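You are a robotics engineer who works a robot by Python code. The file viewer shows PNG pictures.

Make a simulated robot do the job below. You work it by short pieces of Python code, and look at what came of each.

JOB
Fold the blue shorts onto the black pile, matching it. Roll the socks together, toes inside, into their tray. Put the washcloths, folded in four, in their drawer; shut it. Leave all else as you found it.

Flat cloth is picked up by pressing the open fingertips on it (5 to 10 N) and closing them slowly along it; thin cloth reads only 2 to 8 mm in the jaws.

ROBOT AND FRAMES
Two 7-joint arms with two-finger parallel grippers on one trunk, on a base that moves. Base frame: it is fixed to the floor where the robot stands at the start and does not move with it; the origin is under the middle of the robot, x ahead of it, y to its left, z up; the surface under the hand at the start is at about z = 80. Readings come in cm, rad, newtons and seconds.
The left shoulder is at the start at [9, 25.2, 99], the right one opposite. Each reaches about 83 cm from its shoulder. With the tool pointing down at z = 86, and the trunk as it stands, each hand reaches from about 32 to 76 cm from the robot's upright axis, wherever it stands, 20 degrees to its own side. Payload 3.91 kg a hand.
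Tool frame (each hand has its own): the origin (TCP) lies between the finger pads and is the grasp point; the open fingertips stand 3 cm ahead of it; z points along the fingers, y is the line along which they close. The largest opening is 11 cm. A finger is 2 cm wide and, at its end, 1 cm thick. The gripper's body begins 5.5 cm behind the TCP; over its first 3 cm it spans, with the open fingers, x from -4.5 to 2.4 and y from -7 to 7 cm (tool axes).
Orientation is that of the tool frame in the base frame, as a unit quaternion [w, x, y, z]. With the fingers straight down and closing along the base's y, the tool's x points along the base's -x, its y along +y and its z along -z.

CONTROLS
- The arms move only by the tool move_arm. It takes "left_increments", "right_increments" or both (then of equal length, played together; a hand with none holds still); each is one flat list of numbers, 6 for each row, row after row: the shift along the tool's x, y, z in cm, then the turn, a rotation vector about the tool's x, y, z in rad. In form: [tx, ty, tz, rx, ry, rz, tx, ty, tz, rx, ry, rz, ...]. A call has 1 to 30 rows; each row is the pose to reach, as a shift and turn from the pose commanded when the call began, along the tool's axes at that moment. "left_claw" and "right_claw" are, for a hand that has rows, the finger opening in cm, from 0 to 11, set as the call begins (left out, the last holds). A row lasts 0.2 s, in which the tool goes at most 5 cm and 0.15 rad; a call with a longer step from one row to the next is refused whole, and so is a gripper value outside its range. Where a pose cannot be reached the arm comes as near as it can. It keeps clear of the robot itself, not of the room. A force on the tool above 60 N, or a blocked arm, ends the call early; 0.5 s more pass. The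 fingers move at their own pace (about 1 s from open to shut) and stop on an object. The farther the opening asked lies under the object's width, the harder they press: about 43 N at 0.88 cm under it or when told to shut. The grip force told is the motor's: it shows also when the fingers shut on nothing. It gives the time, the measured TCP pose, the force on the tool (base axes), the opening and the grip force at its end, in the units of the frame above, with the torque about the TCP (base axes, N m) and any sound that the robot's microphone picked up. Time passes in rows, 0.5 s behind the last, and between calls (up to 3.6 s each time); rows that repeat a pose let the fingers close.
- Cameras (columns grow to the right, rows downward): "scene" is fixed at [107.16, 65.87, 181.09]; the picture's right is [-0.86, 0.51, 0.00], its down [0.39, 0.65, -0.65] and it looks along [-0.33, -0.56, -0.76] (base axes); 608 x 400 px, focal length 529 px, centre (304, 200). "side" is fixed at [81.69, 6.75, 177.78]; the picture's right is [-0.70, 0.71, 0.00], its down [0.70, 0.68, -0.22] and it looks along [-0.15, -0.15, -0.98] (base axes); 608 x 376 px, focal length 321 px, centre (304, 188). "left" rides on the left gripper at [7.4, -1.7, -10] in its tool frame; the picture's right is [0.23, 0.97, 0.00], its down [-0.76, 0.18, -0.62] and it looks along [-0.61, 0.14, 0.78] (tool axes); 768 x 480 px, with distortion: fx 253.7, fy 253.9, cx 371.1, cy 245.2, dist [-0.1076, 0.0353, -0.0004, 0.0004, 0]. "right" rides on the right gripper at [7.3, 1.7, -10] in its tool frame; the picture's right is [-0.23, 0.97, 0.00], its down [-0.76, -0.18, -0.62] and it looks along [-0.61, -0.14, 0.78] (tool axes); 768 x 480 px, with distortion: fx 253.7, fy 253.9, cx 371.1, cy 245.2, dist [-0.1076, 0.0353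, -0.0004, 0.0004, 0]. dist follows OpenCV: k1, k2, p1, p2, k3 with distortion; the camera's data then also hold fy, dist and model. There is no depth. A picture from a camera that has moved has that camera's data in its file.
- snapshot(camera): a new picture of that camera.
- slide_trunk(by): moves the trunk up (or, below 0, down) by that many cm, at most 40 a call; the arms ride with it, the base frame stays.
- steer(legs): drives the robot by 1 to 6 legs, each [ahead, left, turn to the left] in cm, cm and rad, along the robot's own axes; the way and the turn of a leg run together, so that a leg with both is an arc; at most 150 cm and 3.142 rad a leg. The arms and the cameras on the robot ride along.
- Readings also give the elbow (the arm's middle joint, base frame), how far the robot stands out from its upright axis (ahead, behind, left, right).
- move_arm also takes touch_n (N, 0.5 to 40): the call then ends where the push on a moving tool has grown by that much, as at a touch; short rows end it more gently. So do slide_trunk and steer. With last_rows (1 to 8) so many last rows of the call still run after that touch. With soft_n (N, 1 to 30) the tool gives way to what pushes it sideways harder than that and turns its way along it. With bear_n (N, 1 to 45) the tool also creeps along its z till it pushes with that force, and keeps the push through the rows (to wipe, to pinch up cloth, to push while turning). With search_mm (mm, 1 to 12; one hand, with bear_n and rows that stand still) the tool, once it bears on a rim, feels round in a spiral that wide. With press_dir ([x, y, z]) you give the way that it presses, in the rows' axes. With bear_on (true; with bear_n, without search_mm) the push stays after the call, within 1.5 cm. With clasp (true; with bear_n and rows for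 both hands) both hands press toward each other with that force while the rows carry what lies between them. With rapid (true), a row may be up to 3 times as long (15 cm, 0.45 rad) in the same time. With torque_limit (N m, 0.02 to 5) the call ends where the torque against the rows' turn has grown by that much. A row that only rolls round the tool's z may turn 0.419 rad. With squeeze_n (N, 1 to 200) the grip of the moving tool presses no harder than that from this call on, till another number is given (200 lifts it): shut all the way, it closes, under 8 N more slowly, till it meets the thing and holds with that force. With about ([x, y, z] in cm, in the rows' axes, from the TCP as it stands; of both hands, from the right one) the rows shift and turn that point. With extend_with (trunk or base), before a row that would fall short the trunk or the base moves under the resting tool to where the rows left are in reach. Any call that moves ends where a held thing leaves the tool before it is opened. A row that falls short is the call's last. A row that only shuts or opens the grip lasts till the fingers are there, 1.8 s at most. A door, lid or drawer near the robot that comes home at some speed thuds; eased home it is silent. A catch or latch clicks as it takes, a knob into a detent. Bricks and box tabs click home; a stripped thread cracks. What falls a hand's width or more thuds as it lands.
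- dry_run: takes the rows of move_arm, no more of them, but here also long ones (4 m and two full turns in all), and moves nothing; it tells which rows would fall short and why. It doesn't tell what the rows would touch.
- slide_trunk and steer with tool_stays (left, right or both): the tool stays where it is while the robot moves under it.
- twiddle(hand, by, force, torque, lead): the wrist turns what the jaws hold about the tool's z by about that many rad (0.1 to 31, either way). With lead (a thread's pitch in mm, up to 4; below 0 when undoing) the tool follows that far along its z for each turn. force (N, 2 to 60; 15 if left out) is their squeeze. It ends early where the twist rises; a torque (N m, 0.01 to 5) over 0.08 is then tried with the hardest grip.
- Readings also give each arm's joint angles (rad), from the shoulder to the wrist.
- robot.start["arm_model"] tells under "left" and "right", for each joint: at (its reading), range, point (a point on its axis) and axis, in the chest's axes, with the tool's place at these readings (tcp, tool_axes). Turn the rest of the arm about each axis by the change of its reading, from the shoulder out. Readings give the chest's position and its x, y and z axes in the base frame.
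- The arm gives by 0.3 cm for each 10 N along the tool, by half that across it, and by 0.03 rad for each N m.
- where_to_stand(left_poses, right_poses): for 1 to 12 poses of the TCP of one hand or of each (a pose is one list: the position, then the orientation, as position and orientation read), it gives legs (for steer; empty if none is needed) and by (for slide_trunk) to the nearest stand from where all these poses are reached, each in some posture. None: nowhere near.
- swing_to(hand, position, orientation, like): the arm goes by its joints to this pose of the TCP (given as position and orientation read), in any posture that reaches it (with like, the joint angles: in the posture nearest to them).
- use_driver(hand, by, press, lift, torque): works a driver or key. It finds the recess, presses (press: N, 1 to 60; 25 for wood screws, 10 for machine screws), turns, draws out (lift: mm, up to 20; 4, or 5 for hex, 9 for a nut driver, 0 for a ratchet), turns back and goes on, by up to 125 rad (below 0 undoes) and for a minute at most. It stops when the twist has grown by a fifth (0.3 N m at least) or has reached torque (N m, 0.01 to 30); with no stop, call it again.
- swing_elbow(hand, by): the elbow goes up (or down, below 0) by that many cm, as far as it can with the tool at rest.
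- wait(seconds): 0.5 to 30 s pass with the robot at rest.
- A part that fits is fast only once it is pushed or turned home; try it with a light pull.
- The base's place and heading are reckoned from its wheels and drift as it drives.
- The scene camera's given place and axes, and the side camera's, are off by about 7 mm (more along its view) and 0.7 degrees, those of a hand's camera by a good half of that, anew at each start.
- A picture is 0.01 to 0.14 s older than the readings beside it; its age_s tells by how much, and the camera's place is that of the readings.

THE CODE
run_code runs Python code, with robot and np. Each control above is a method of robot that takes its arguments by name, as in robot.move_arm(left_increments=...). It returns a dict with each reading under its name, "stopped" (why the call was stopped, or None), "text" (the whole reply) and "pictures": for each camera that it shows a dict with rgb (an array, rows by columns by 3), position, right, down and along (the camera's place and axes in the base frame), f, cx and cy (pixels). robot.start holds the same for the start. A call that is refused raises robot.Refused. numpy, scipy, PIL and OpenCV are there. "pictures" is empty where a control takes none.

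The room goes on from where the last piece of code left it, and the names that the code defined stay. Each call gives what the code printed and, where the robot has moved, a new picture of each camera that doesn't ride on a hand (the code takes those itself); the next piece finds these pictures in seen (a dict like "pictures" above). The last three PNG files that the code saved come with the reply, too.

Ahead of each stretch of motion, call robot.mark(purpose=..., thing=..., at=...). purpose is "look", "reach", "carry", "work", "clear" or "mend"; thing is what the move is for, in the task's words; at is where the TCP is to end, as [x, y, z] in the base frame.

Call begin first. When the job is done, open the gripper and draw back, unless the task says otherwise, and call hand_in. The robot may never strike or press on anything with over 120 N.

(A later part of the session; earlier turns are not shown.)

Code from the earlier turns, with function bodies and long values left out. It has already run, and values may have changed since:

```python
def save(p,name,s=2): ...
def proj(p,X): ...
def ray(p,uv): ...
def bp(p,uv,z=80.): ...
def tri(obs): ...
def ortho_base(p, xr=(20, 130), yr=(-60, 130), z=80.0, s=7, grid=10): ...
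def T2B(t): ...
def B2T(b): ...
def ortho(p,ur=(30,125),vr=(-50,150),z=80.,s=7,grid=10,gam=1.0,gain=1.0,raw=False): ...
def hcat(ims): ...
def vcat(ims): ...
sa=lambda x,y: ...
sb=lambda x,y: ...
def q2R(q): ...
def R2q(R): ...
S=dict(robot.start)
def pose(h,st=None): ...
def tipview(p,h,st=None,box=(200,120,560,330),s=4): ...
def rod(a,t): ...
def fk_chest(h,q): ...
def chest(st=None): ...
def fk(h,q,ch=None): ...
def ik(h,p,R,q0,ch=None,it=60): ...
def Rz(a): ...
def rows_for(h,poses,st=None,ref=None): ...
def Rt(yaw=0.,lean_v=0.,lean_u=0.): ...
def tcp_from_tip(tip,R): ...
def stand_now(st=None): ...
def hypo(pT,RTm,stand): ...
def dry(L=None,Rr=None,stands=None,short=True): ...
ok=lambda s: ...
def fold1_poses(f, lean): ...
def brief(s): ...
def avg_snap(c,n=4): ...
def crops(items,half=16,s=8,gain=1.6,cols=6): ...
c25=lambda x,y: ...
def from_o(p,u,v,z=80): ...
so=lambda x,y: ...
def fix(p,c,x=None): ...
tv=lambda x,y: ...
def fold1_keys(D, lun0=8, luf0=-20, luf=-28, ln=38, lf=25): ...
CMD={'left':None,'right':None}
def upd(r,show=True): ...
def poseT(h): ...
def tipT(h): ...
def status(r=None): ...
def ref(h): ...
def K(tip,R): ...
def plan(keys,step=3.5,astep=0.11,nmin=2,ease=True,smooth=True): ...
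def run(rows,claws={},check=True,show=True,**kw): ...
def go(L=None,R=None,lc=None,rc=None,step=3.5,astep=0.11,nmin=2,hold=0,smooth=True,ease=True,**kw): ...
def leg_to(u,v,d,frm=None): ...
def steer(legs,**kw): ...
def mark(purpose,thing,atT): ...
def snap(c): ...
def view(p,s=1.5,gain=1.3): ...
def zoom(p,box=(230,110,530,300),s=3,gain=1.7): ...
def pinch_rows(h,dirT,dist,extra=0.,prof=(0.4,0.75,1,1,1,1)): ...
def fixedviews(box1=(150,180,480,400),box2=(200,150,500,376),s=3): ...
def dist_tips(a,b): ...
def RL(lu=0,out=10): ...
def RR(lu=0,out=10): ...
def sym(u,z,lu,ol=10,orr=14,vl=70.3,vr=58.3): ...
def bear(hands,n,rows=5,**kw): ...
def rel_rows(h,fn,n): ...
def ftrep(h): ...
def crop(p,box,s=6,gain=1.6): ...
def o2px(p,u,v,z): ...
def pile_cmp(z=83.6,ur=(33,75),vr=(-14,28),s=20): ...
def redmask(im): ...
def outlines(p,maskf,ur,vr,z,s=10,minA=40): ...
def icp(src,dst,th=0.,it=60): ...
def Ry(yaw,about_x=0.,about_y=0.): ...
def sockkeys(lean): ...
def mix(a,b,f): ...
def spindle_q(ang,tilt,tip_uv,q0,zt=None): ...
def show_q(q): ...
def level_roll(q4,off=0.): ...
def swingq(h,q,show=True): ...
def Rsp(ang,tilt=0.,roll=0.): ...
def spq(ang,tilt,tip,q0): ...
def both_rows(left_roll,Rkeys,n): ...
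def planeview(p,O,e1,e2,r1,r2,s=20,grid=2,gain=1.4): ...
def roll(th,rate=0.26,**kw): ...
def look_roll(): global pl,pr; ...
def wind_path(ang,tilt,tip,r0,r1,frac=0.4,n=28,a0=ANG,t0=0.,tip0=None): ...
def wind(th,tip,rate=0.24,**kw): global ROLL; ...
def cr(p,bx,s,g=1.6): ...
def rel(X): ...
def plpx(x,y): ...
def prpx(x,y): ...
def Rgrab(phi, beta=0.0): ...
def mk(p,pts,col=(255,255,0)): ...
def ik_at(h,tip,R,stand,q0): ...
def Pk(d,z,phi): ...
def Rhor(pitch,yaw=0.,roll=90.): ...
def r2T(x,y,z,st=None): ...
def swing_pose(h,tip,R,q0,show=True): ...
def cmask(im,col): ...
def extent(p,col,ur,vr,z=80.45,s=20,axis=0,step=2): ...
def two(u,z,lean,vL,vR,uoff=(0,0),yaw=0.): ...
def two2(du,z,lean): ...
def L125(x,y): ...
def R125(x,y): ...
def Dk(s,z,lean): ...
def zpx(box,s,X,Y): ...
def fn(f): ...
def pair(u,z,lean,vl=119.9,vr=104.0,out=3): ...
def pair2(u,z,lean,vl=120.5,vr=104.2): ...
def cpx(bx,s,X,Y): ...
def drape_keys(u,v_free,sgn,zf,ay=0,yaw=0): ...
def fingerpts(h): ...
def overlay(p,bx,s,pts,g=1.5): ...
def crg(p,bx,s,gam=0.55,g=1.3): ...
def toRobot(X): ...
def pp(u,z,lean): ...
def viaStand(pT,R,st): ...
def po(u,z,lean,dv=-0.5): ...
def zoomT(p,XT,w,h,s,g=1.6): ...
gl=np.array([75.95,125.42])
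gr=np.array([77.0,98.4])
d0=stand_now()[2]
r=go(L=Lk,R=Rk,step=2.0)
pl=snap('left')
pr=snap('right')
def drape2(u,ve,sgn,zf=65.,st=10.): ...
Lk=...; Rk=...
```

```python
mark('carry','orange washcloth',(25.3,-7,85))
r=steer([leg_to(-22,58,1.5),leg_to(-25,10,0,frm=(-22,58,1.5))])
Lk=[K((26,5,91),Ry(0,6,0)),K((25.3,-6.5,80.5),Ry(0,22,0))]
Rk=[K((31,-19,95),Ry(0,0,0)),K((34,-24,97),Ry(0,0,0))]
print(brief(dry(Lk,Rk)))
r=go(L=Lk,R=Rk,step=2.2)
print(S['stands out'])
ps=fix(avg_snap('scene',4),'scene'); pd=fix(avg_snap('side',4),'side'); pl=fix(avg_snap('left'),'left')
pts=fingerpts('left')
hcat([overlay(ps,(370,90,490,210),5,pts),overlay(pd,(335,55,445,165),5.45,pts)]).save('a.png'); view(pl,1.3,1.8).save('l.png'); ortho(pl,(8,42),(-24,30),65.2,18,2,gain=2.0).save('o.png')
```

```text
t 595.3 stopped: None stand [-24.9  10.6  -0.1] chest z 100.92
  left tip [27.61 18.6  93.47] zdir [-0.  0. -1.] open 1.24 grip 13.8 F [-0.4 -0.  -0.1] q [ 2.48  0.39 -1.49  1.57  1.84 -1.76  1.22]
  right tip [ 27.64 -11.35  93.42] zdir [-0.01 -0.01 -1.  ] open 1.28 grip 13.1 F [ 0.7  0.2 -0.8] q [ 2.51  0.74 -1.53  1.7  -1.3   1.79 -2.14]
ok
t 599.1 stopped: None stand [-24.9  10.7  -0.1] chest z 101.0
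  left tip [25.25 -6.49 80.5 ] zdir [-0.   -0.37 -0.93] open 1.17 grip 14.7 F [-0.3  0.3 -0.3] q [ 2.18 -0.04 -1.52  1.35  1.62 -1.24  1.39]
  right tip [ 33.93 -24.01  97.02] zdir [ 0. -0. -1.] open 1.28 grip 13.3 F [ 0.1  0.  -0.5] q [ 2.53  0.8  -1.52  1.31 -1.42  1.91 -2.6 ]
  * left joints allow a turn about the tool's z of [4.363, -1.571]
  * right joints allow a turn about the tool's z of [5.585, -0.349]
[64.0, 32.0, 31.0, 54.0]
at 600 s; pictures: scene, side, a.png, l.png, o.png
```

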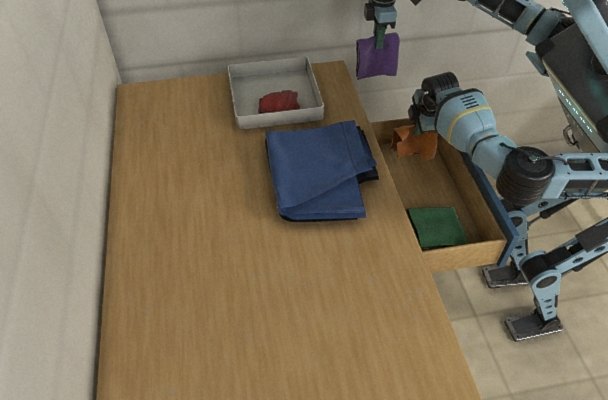

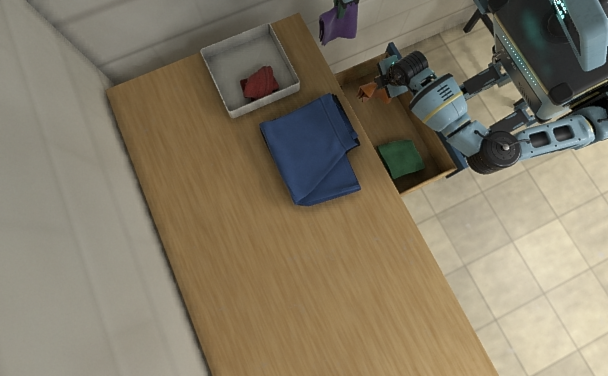

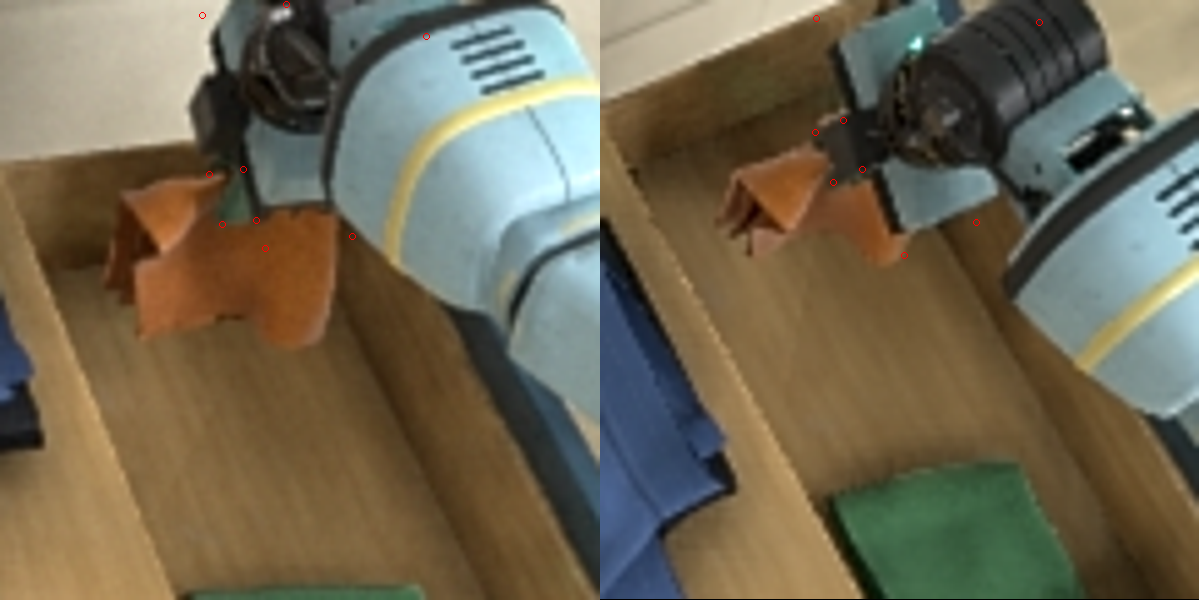

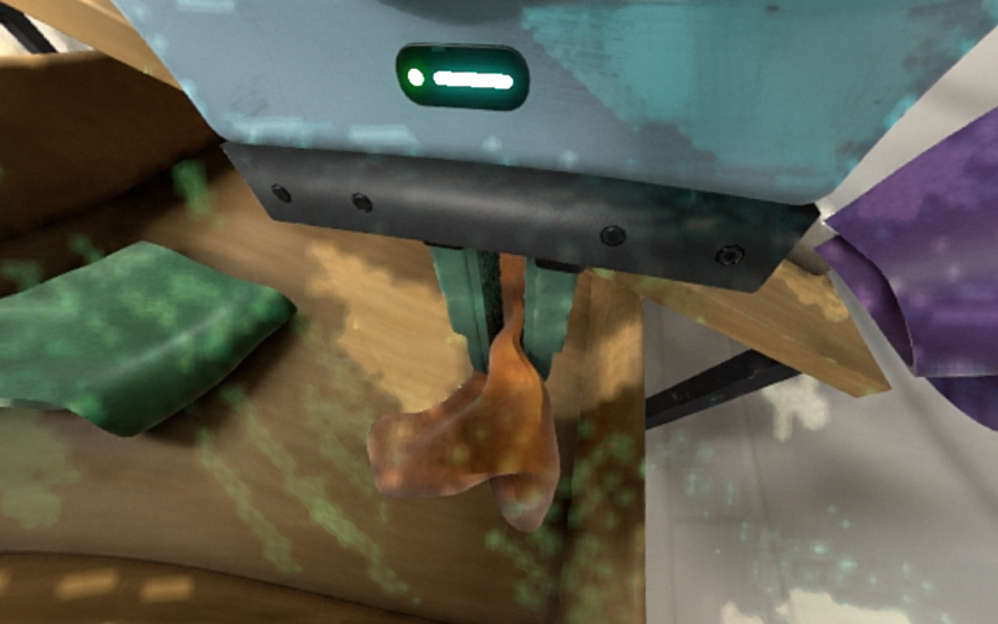

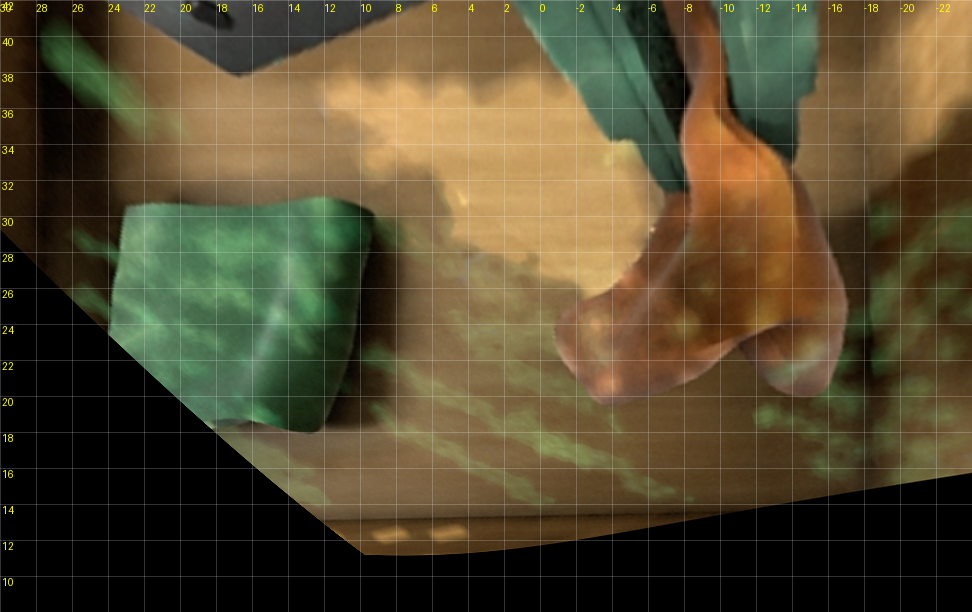

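```python
ps=fix(avg_snap('scene',16),'scene'); pd=fix(avg_snap('side',16),'side'); pl=fix(avg_snap('left',8),'left'); pr=fix(avg_snap('right',8),'right')
hcat([crg(ps,(385,118,445,165),11,0.75,1.3),crg(pd,(352,72,398,112),13,0.75,1.3)]).save('a.png')
zoom(pl,(320,50,500,230),5,1.9).save('l.png'); view(pr,1.3,1.8).save('r.png')
```

```text
at 600 s; pictures: a.png, l.png, r.png
```

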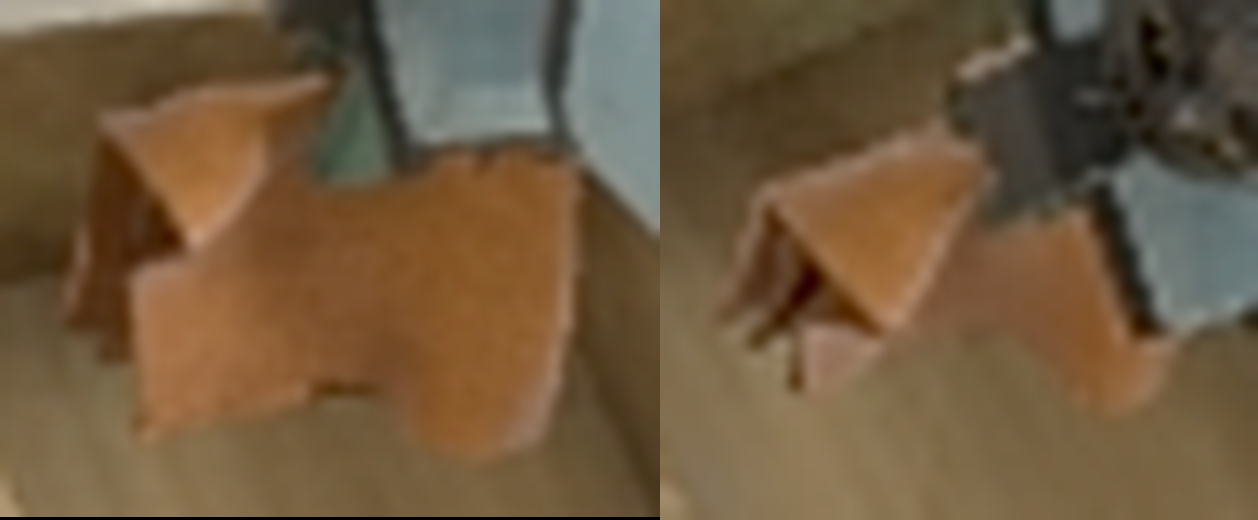

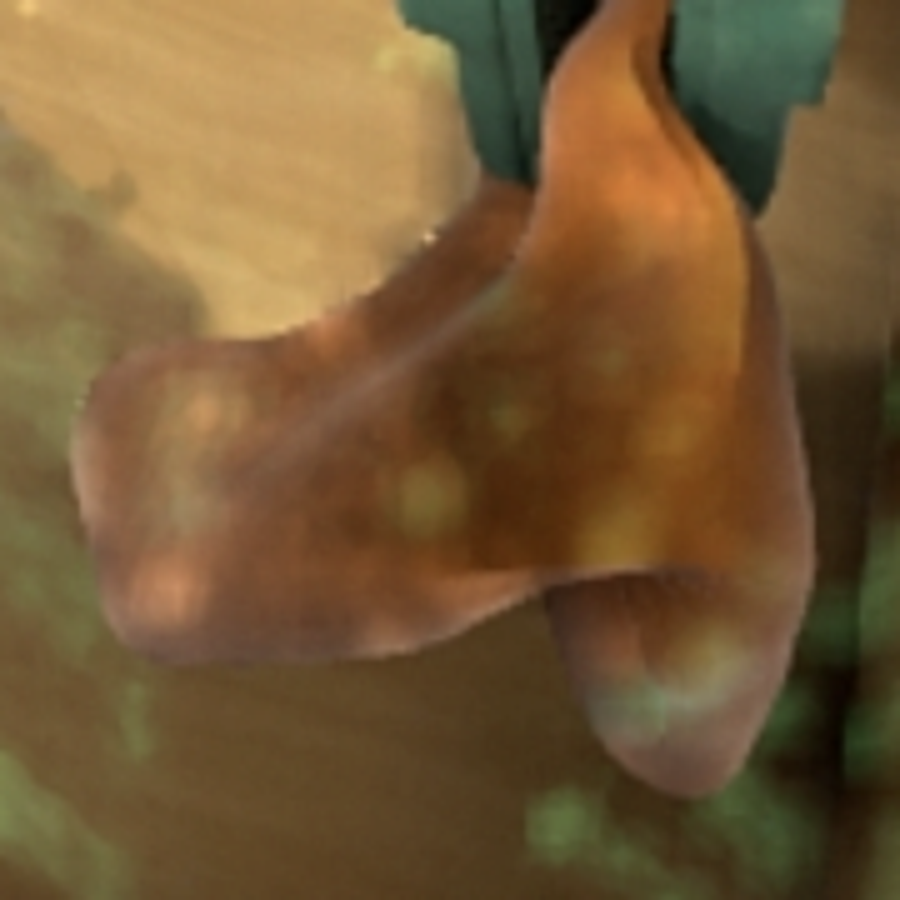

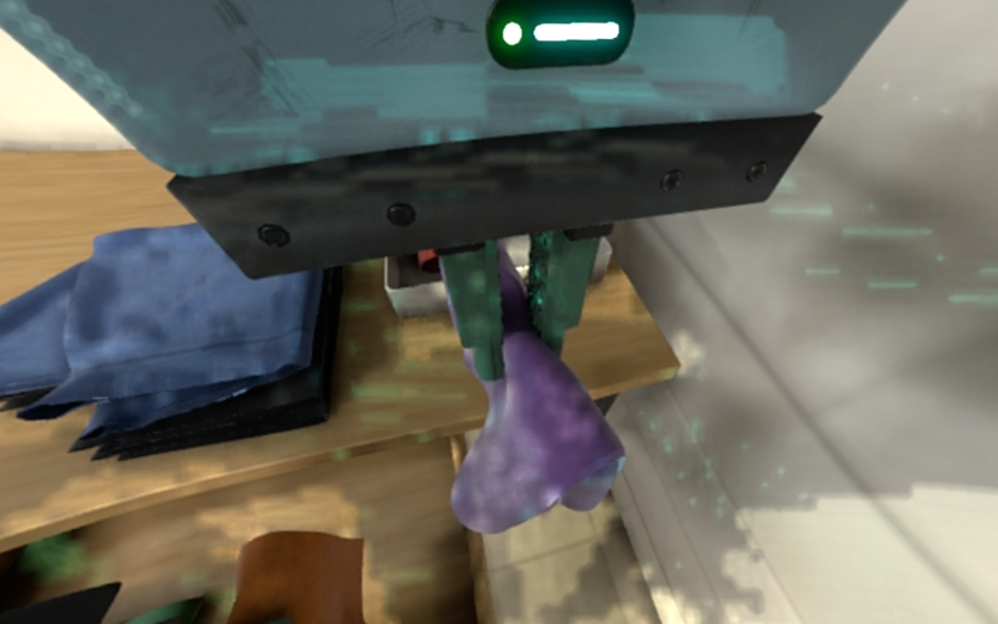

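```python
mark('carry','orange washcloth',(25.3,7,69.7))
r=go(L=[K((25.3,-8.0,76.5),Ry(0,31,0)),K((25.3,-7.6,73.9),Ry(0,35,0)),K((25.3,-3.5,72.6),Ry(0,36,0)),K((25.3,-0.3,71.0),Ry(0,37,0))],step=1.5)
ps=fix(avg_snap('scene',8),'scene'); pd=fix(avg_snap('side',8),'side'); pl=fix(avg_snap('left',4),'left'); pr=fix(avg_snap('right',4),'right')
hcat([crg(ps,(380,130,455,200),8,0.75,1.3),crg(pd,(350,80,410,136),10,0.75,1.3)]).save('a.png')
hcat([zoom(pl,(280,50,480,260),3,2.2),zoom(pr,(400,0,680,180),2.5,2.2)]).save('l.png')
```

```text
t 602.8 stopped: None stand [-24.9  10.7  -0.1] chest z 100.93
  left tip [25.31 -0.25 70.99] zdir [-0.  -0.6 -0.8] open 1.04 grip 16.6 F [-0.3  0.2 -0.1] q [ 1.93  0.28 -1.57  1.62  1.48 -0.89  1.29]
  right tip [ 33.93 -24.    97.02] zdir [ 0.  0. -1.] open 1.28 grip 13.6 F [ 0.2  0.2 -0.3] q [ 2.53  0.8  -1.52  1.31 -1.42  1.91 -2.6 ]
  * left joints allow a turn about the tool's z of [4.189, -1.745]
at 603 s; pictures: scene, side, a.png, l.png
```

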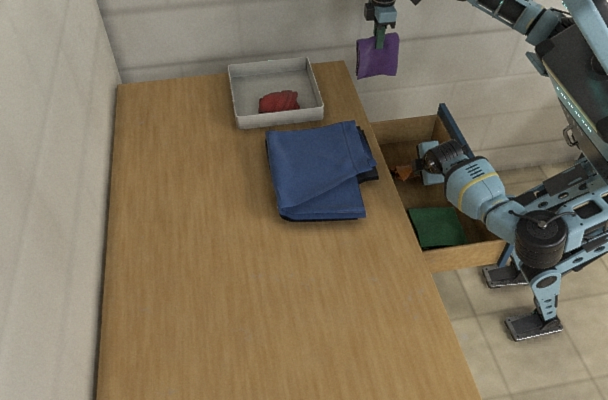

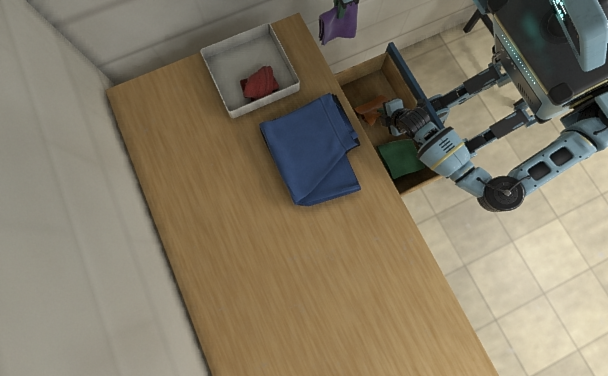

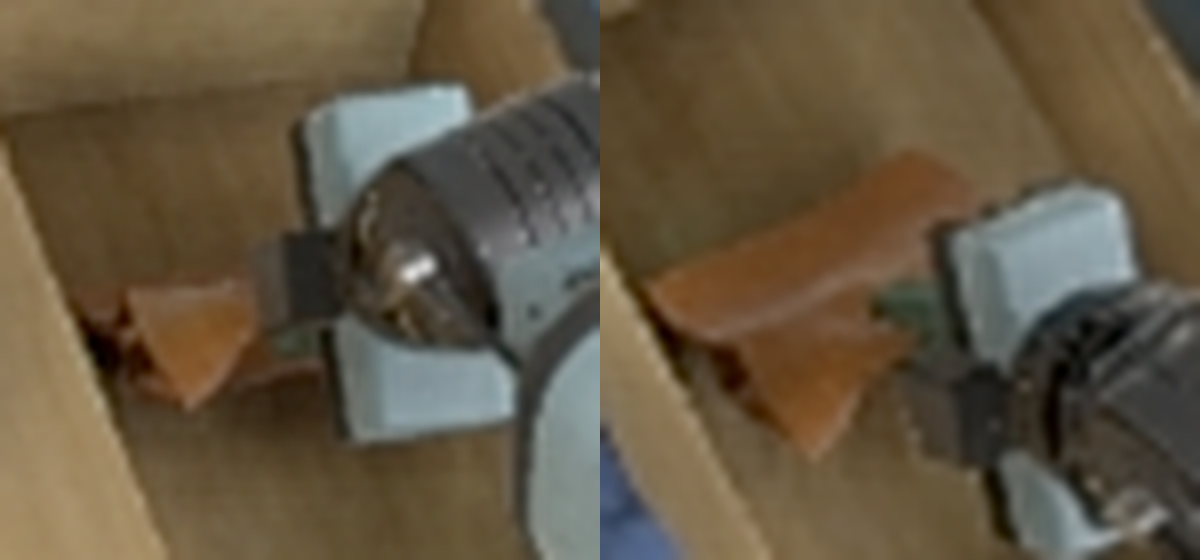

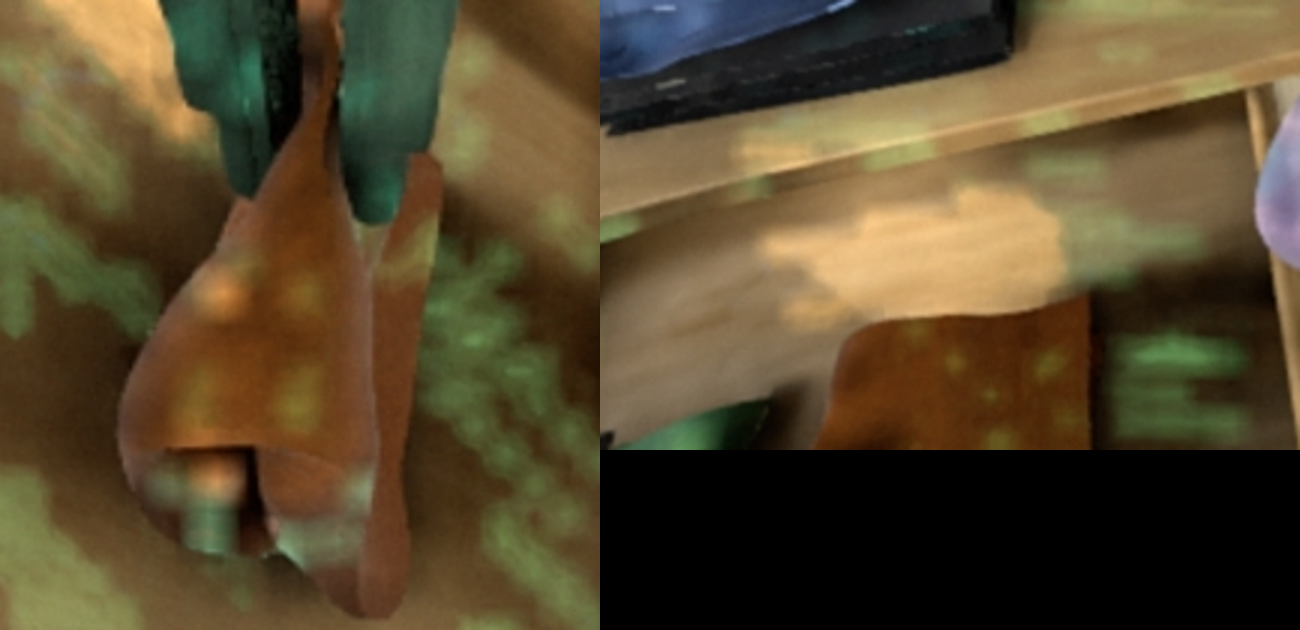

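```python
r=go(L=[K((25.3,2.9,68.8),Ry(0,39,0)),K((25.3,5.0,67.4),Ry(0,40,0))],step=1.2)
ps=fix(avg_snap('scene',8),'scene'); pd=fix(avg_snap('side',8),'side'); pl=fix(avg_snap('left',4),'left'); pr=fix(avg_snap('right',4),'right')
hcat([crg(ps,(380,150,455,220),8,0.75,1.3),crg(pd,(350,90,410,146),10,0.75,1.3)]).save('a.png')
hcat([zoom(pl,(260,50,480,260),3,2.2),ortho(pl,(14,36),(-10,16),66.5,26,2,gain=2.2)]).save('l.png')
```

```text
t 604.8 stopped: None stand [-24.9  10.7  -0.1] chest z 101.02
  left tip [25.26  5.05 67.39] zdir [ 0.   -0.64 -0.77] open 1.04 grip 17.3 F [-0.4  0.1 -0.1] q [ 1.84  0.44 -1.58  1.68  1.5  -0.8   1.15]
  right tip [ 33.93 -23.99  97.02] zdir [ 0. -0. -1.] open 1.28 grip 13.3 F [ 0.4  0.3 -0.4] q [ 2.53  0.8  -1.52  1.31 -1.42  1.91 -2.6 ]
  * left joints allow a turn about the tool's z of [4.014, -1.92]
at 606 s; pictures: scene, side, a.png, l.png
```

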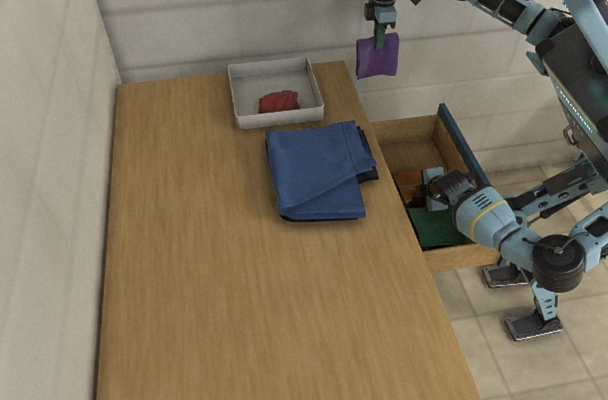

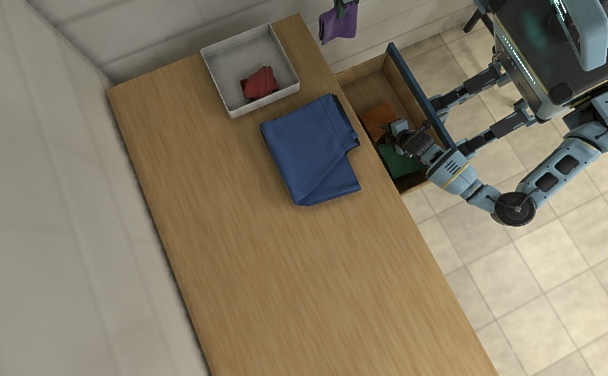

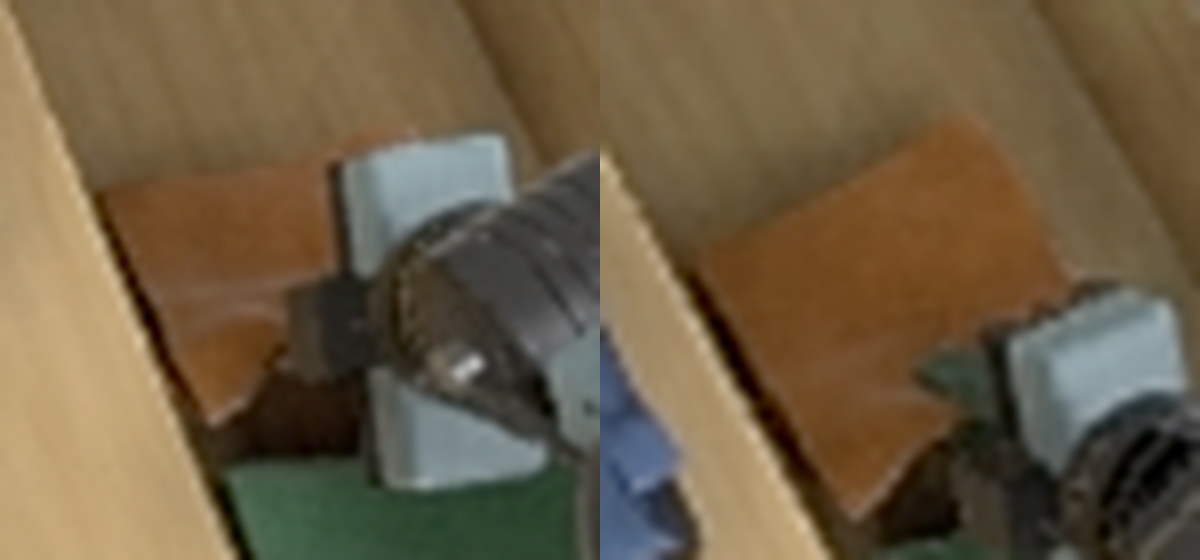

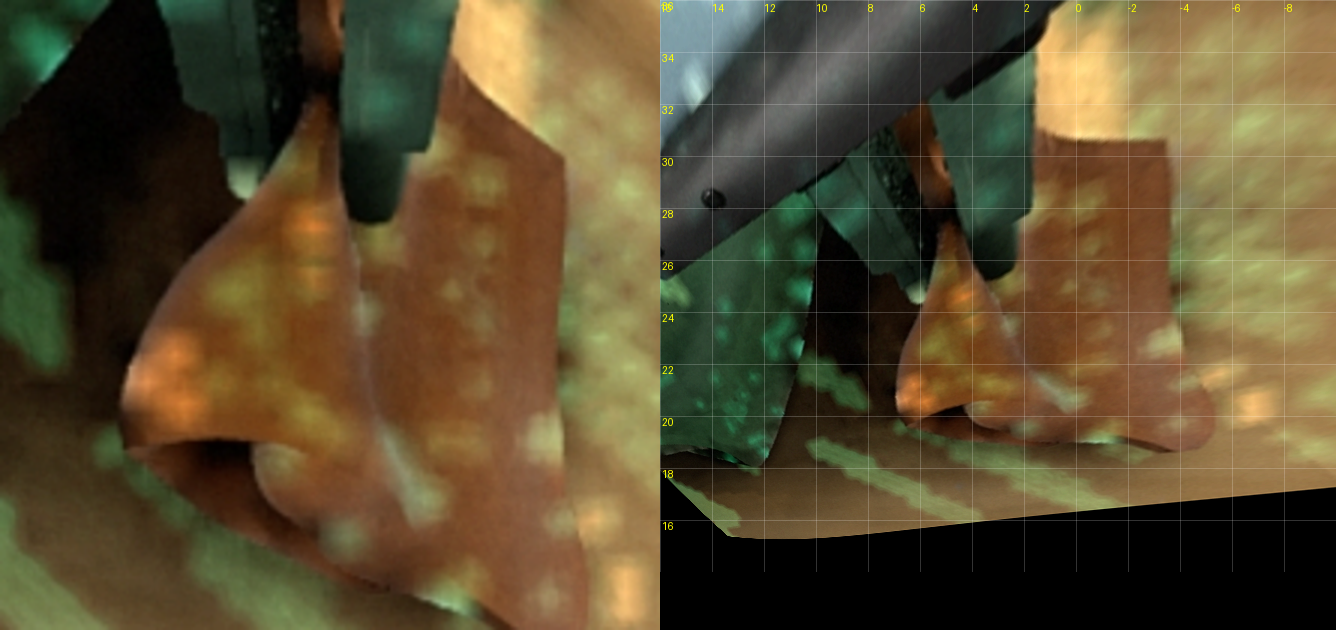

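```python
r=go(L=[K((25.3,6.0,67.4),Ry(0,40,0))],nmin=2,show=False)
mark('clear','orange washcloth',(25.5,12,86))
r=go(L=[K((25.3,6.2,67.7),Ry(0,40,0))],lc=2.9,nmin=4,squeeze_n=200,show=False)
r=go(L=[K((25.3,8.4,69.9),Ry(0,40,0)),K((25.3,10.8,73.2),Ry(0,35,0)),K((25.5,11,79),Ry(0,18,0)),K((25.5,10,82),Ry(0,5,0))],step=1.8)
ps=fix(avg_snap('scene',8),'scene'); pd=fix(avg_snap('side',8),'side'); pl=fix(avg_snap('left',6),'left')
hcat([crg(ps,(380,150,480,255),6,0.75,1.3),crg(pd,(350,90,440,185),6.6,0.75,1.3)]).save('a.png')
view(pl,1.3,2.0).save('l.png'); ortho(pl,(12,38),(-20,31),66.5,22,2,gain=2.2).save('o.png')
```

```text
t 615.0 stopped: None stand [-24.9  10.7  -0.1] chest z 100.91
  left tip [25.47 10.08 82.02] zdir [-0.   -0.08 -1.  ] open 2.92 grip 0.0 F [-0.5  0.2 -0.1] q [ 2.32  0.26 -1.6   1.64  1.71 -1.48  1.38]
  right tip [ 33.92 -23.98  97.03] zdir [ 0. -0. -1.] open 1.28 grip 13.7 F [ 0.4  0.1 -0.2] q [ 2.53  0.8  -1.52  1.31 -1.42  1.91 -2.6 ]
  * left joints allow a turn about the tool's z of [4.363, -1.571]
at 615 s; pictures: scene, side, a.png, l.png, o.png
```

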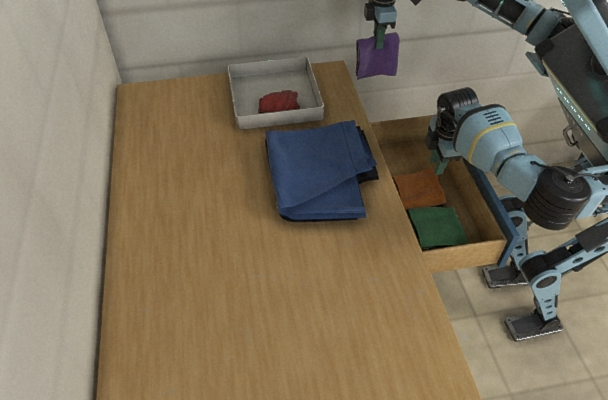

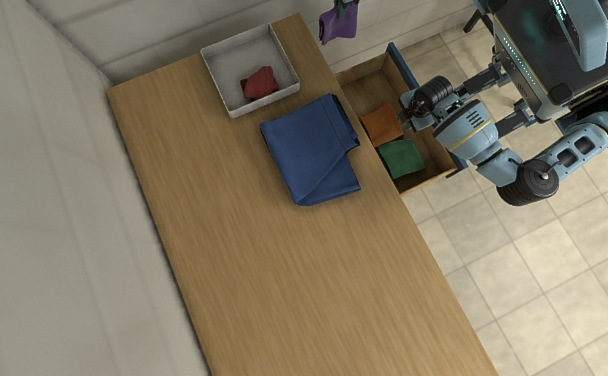

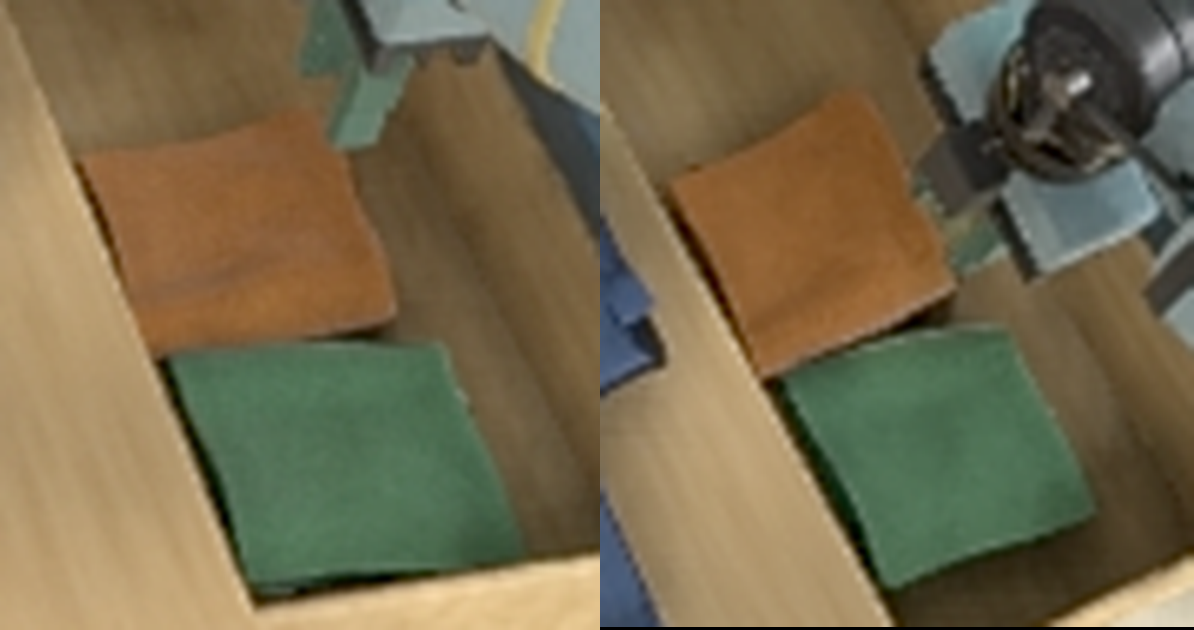

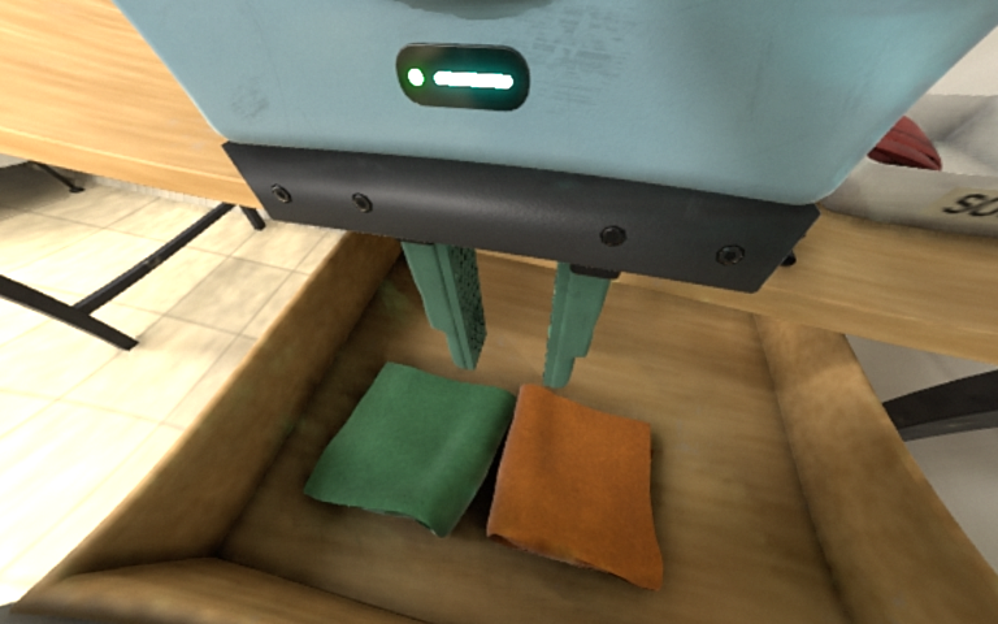

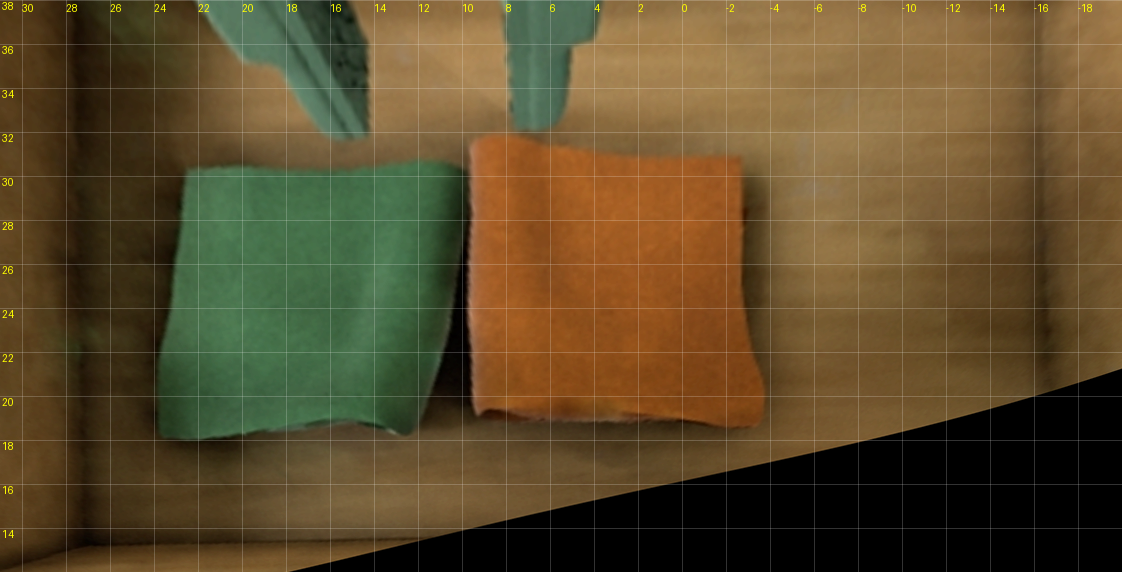

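```python
for nm,a_,b_ in [('or near free',(305,112),(250,92)),('or far free',(80,157),(70,185)),('or far fold',(150,352),(162,375)),('or near fold',(395,315),(350,288)),('gr near fold',(443,345),(410,332))]:
    X,res=tri([(ps,cpx((380,150),6,*a_)),(pd,cpx((350,90),6.6,*b_))]); print(nm,B2T(X).round(2),res)
zoom(pl,(230,10,560,200),3.6,2.2).save('l.png')
pr=fix(avg_snap('right',6),'right'); zoom(pr,(440,0,740,150),4,2.2).save('r.png')
```

```text
or near free [19.8  -2.9  67.27] [array([-0.,  0.]), array([ 0., -0.])]
or far free [31.52 -2.43 66.83] [array([-0.1,  0. ]), array([ 0.1, -0. ])]
or far fold [31.84  9.59 66.04] [array([-0.4,  0.1]), array([ 0.3, -0.2])]
or near fold [19.78  9.62 66.06] [array([-0.6,  0.2]), array([ 0.4, -0.2])]
gr near fold [19.58 13.91 68.88] [array([-0.1,  0.1]), array([ 0.1, -0.1])]
at 615 s; pictures: l.png, r.png
```

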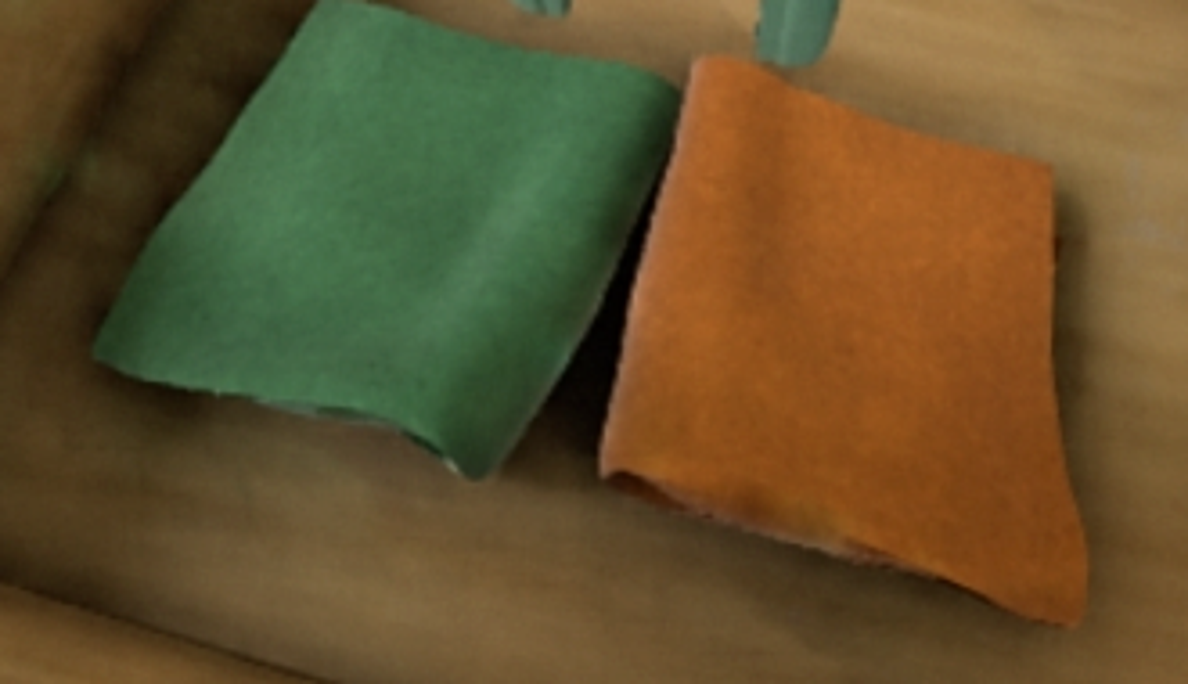

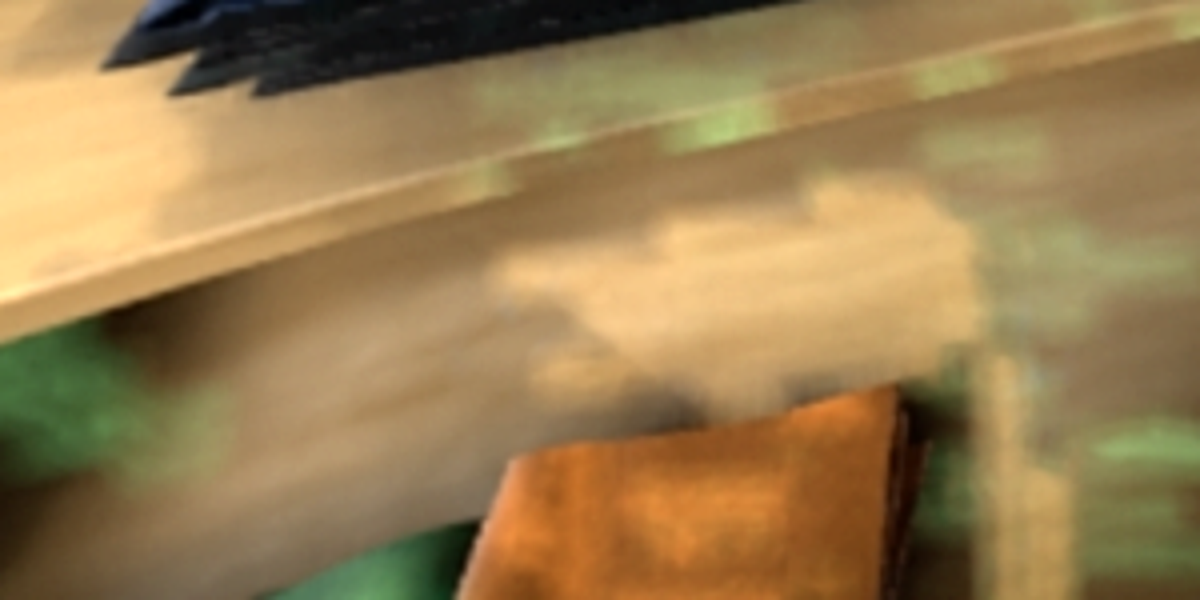

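```python
mark('work','green and orange washcloths',(24.7,13.4,69.2))
r=go(L=[K((24.9,9.9,74),Ry(0,1,0)),K((24.7,9.8,69),Ry(0,0,0)),K((24.7,9.8,66.9),Ry(0,0,0))],lc=11,step=2.0,touch_n=6,show=False)
print(r['stopped'],tipT('left'))
r=bear(['left'],3.5,6); ftrep('left')
pl=snap('left'); ortho(pl,(12,38),(-12,31),66.3,22,2,gain=2.2).save('o.png')
```

```text
None [24.65990253  9.81438212 66.93003   ]
t 623.3 stopped: None stand [-24.9  10.7  -0.1] chest z 100.95
  left tip [24.64  9.85 66.15] zdir [ 0. -0. -1.] open 11.0 grip 0.1 F [-0.5  0.3  1. ] q [ 2.1   0.17 -1.8   1.56  1.48 -1.32  1.42]
  right tip [ 33.91 -23.98  97.03] zdir [ 0. -0. -1.] open 1.28 grip 13.9 F [ 0.5  0.1 -0.4] q [ 2.55  0.8  -1.55  1.31 -1.4   1.9  -2.6 ]
  * left_mean force [-0.23, 0.51, 0.5]
  * right_mean force [0.5, -0.1, -0.36]
  * left joints allow a turn about the tool's z of [4.363, -1.571]
left tool F [ 0.5  0.3 -1. ] tool M [ 0.046 -0.049 -0.01 ] y of contact (cm) -5.6
at 623 s; pictures: scene, side, o.png
```

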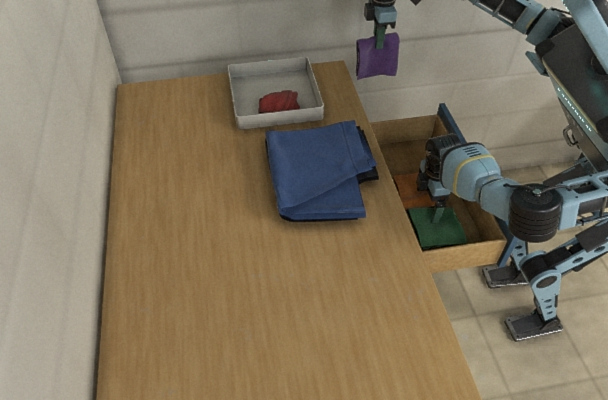

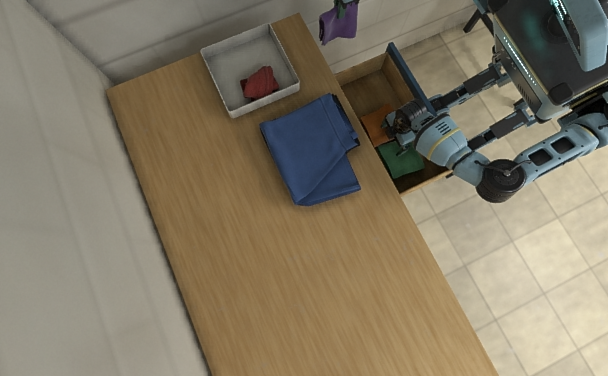

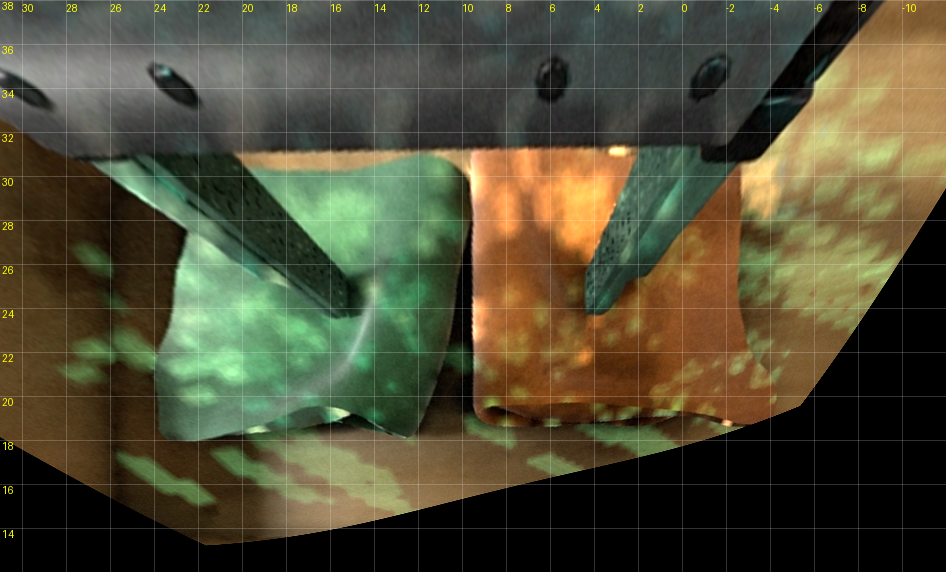

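```python
r=robot.move_arm(left_increments=pinch_rows('left',(0,1,0),3.4,prof=(0,0,0,0.1,0.3,0.55,0.8,0.95,1)),bear_n=4); CMD['left']=None; upd(r); ftrep('left')
pl=snap('left'); ortho(pl,(12,38),(-12,31),66.1,22,2,gain=2.2).save('o.png')
```

```text
t 625.4 stopped: None stand [-24.9  10.7  -0.1] chest z 100.95
  left tip [24.7  13.21 65.83] zdir [ 0. -0. -1.] open 11.0 grip 0.2 F [-0.4 -1.   2.8] q [ 2.1   0.27 -1.81  1.64  1.45 -1.31  1.41]
  right tip [ 33.9  -23.98  97.04] zdir [ 0.  0. -1.] open 1.28 grip 13.4 F [ 0.6  0.1 -0.3] q [ 2.55  0.8  -1.55  1.31 -1.4   1.9  -2.6 ]
  * left joints allow a turn about the tool's z of [4.363, -1.571]
left tool F [ 0.4 -1.  -2.8] tool M [ 0.121 -0.076 -0.02 ] y of contact (cm) -3.26
at 625 s; pictures: scene, side, o.png
```

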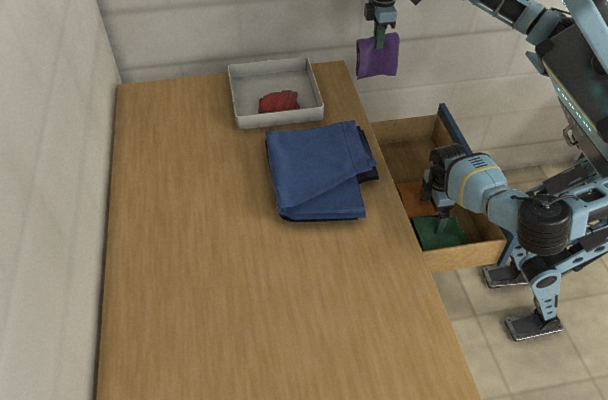

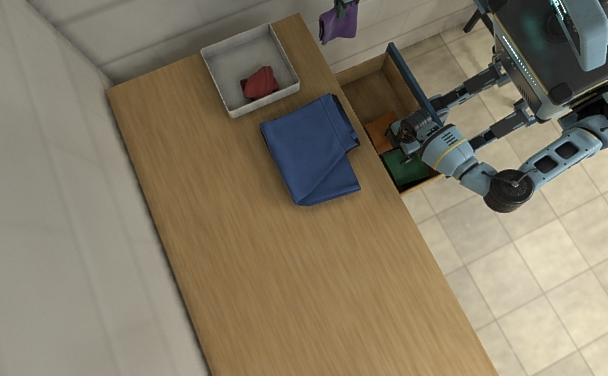

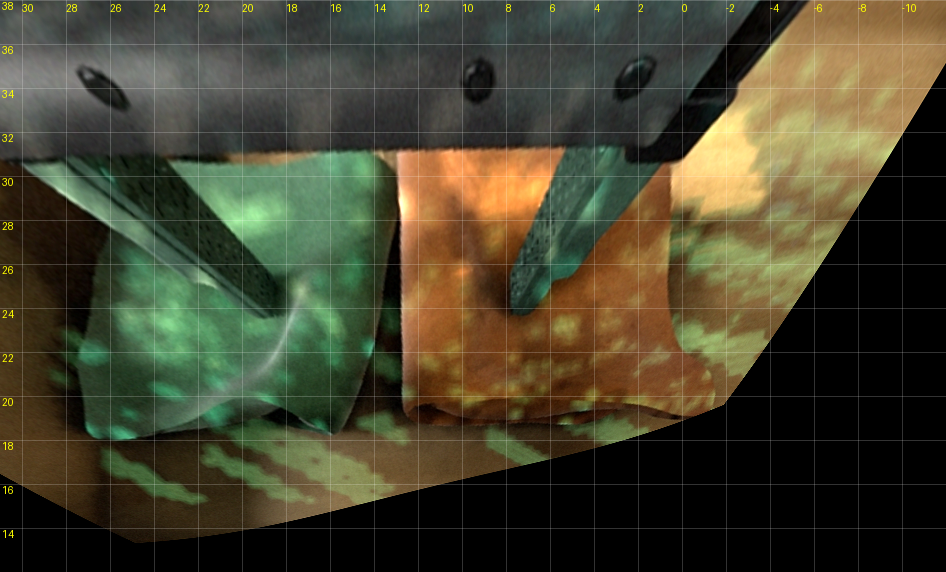

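```python
mark('carry','purple washcloth',(25.3,-12,82))
Lk=[K((24.7,13.2,72),Ry(0,0,0)),K((24.8,15,82),Ry(0,0,0)),K((25,27,89),Ry(0,0,0)),K((25,38,91),Ry(0,0,0))]
Rk=[K((33,-23.5,96.5),Ry(0,0,0)),K((30,-20,94),Ry(0,2,0)),K((26.5,-13.5,87.5),Ry(0,9,0)),K((25.3,-11.8,79.5),Ry(0,20,0))]
print(brief(dry(Lk,Rk)))
r=go(L=Lk,R=Rk,step=2.5)
ps=fix(avg_snap('scene',8),'scene'); pd=fix(avg_snap('side',8),'side'); pr=fix(avg_snap('right',6),'right')
hcat([crg(ps,(365,95,465,200),6,0.75,1.3),crg(pd,(335,50,425,145),6.6,0.75,1.3)]).save('a.png')
view(pr,1.3,2.0).save('r.png'); ortho(pr,(10,38),(-24,20),64.8,22,2,gain=2.2).save('o.png')
```

```text
ok
t 629.7 stopped: None stand [-24.9  10.7  -0.1] chest z 100.91
  left tip [25.16 37.98 90.92] zdir [-0.  0. -1.] open 11.0 grip 0.1 F [-0.4  0.2  0.1] q [ 2.5   0.92 -1.56  1.85  1.82 -1.76  0.95]
  right tip [ 25.28 -11.71  79.48] zdir [ 0.   -0.34 -0.94] open 1.24 grip 13.2 F [-0.1 -0.3 -0.3] q [ 2.35  0.64 -1.74  1.88 -1.6   1.78 -1.92]
  * left joints allow a turn about the tool's z of [4.014, -2.094]
  * right joints allow a turn about the tool's z of [4.887, -1.047]
at 630 s; pictures: scene, side, a.png, r.png, o.png
```

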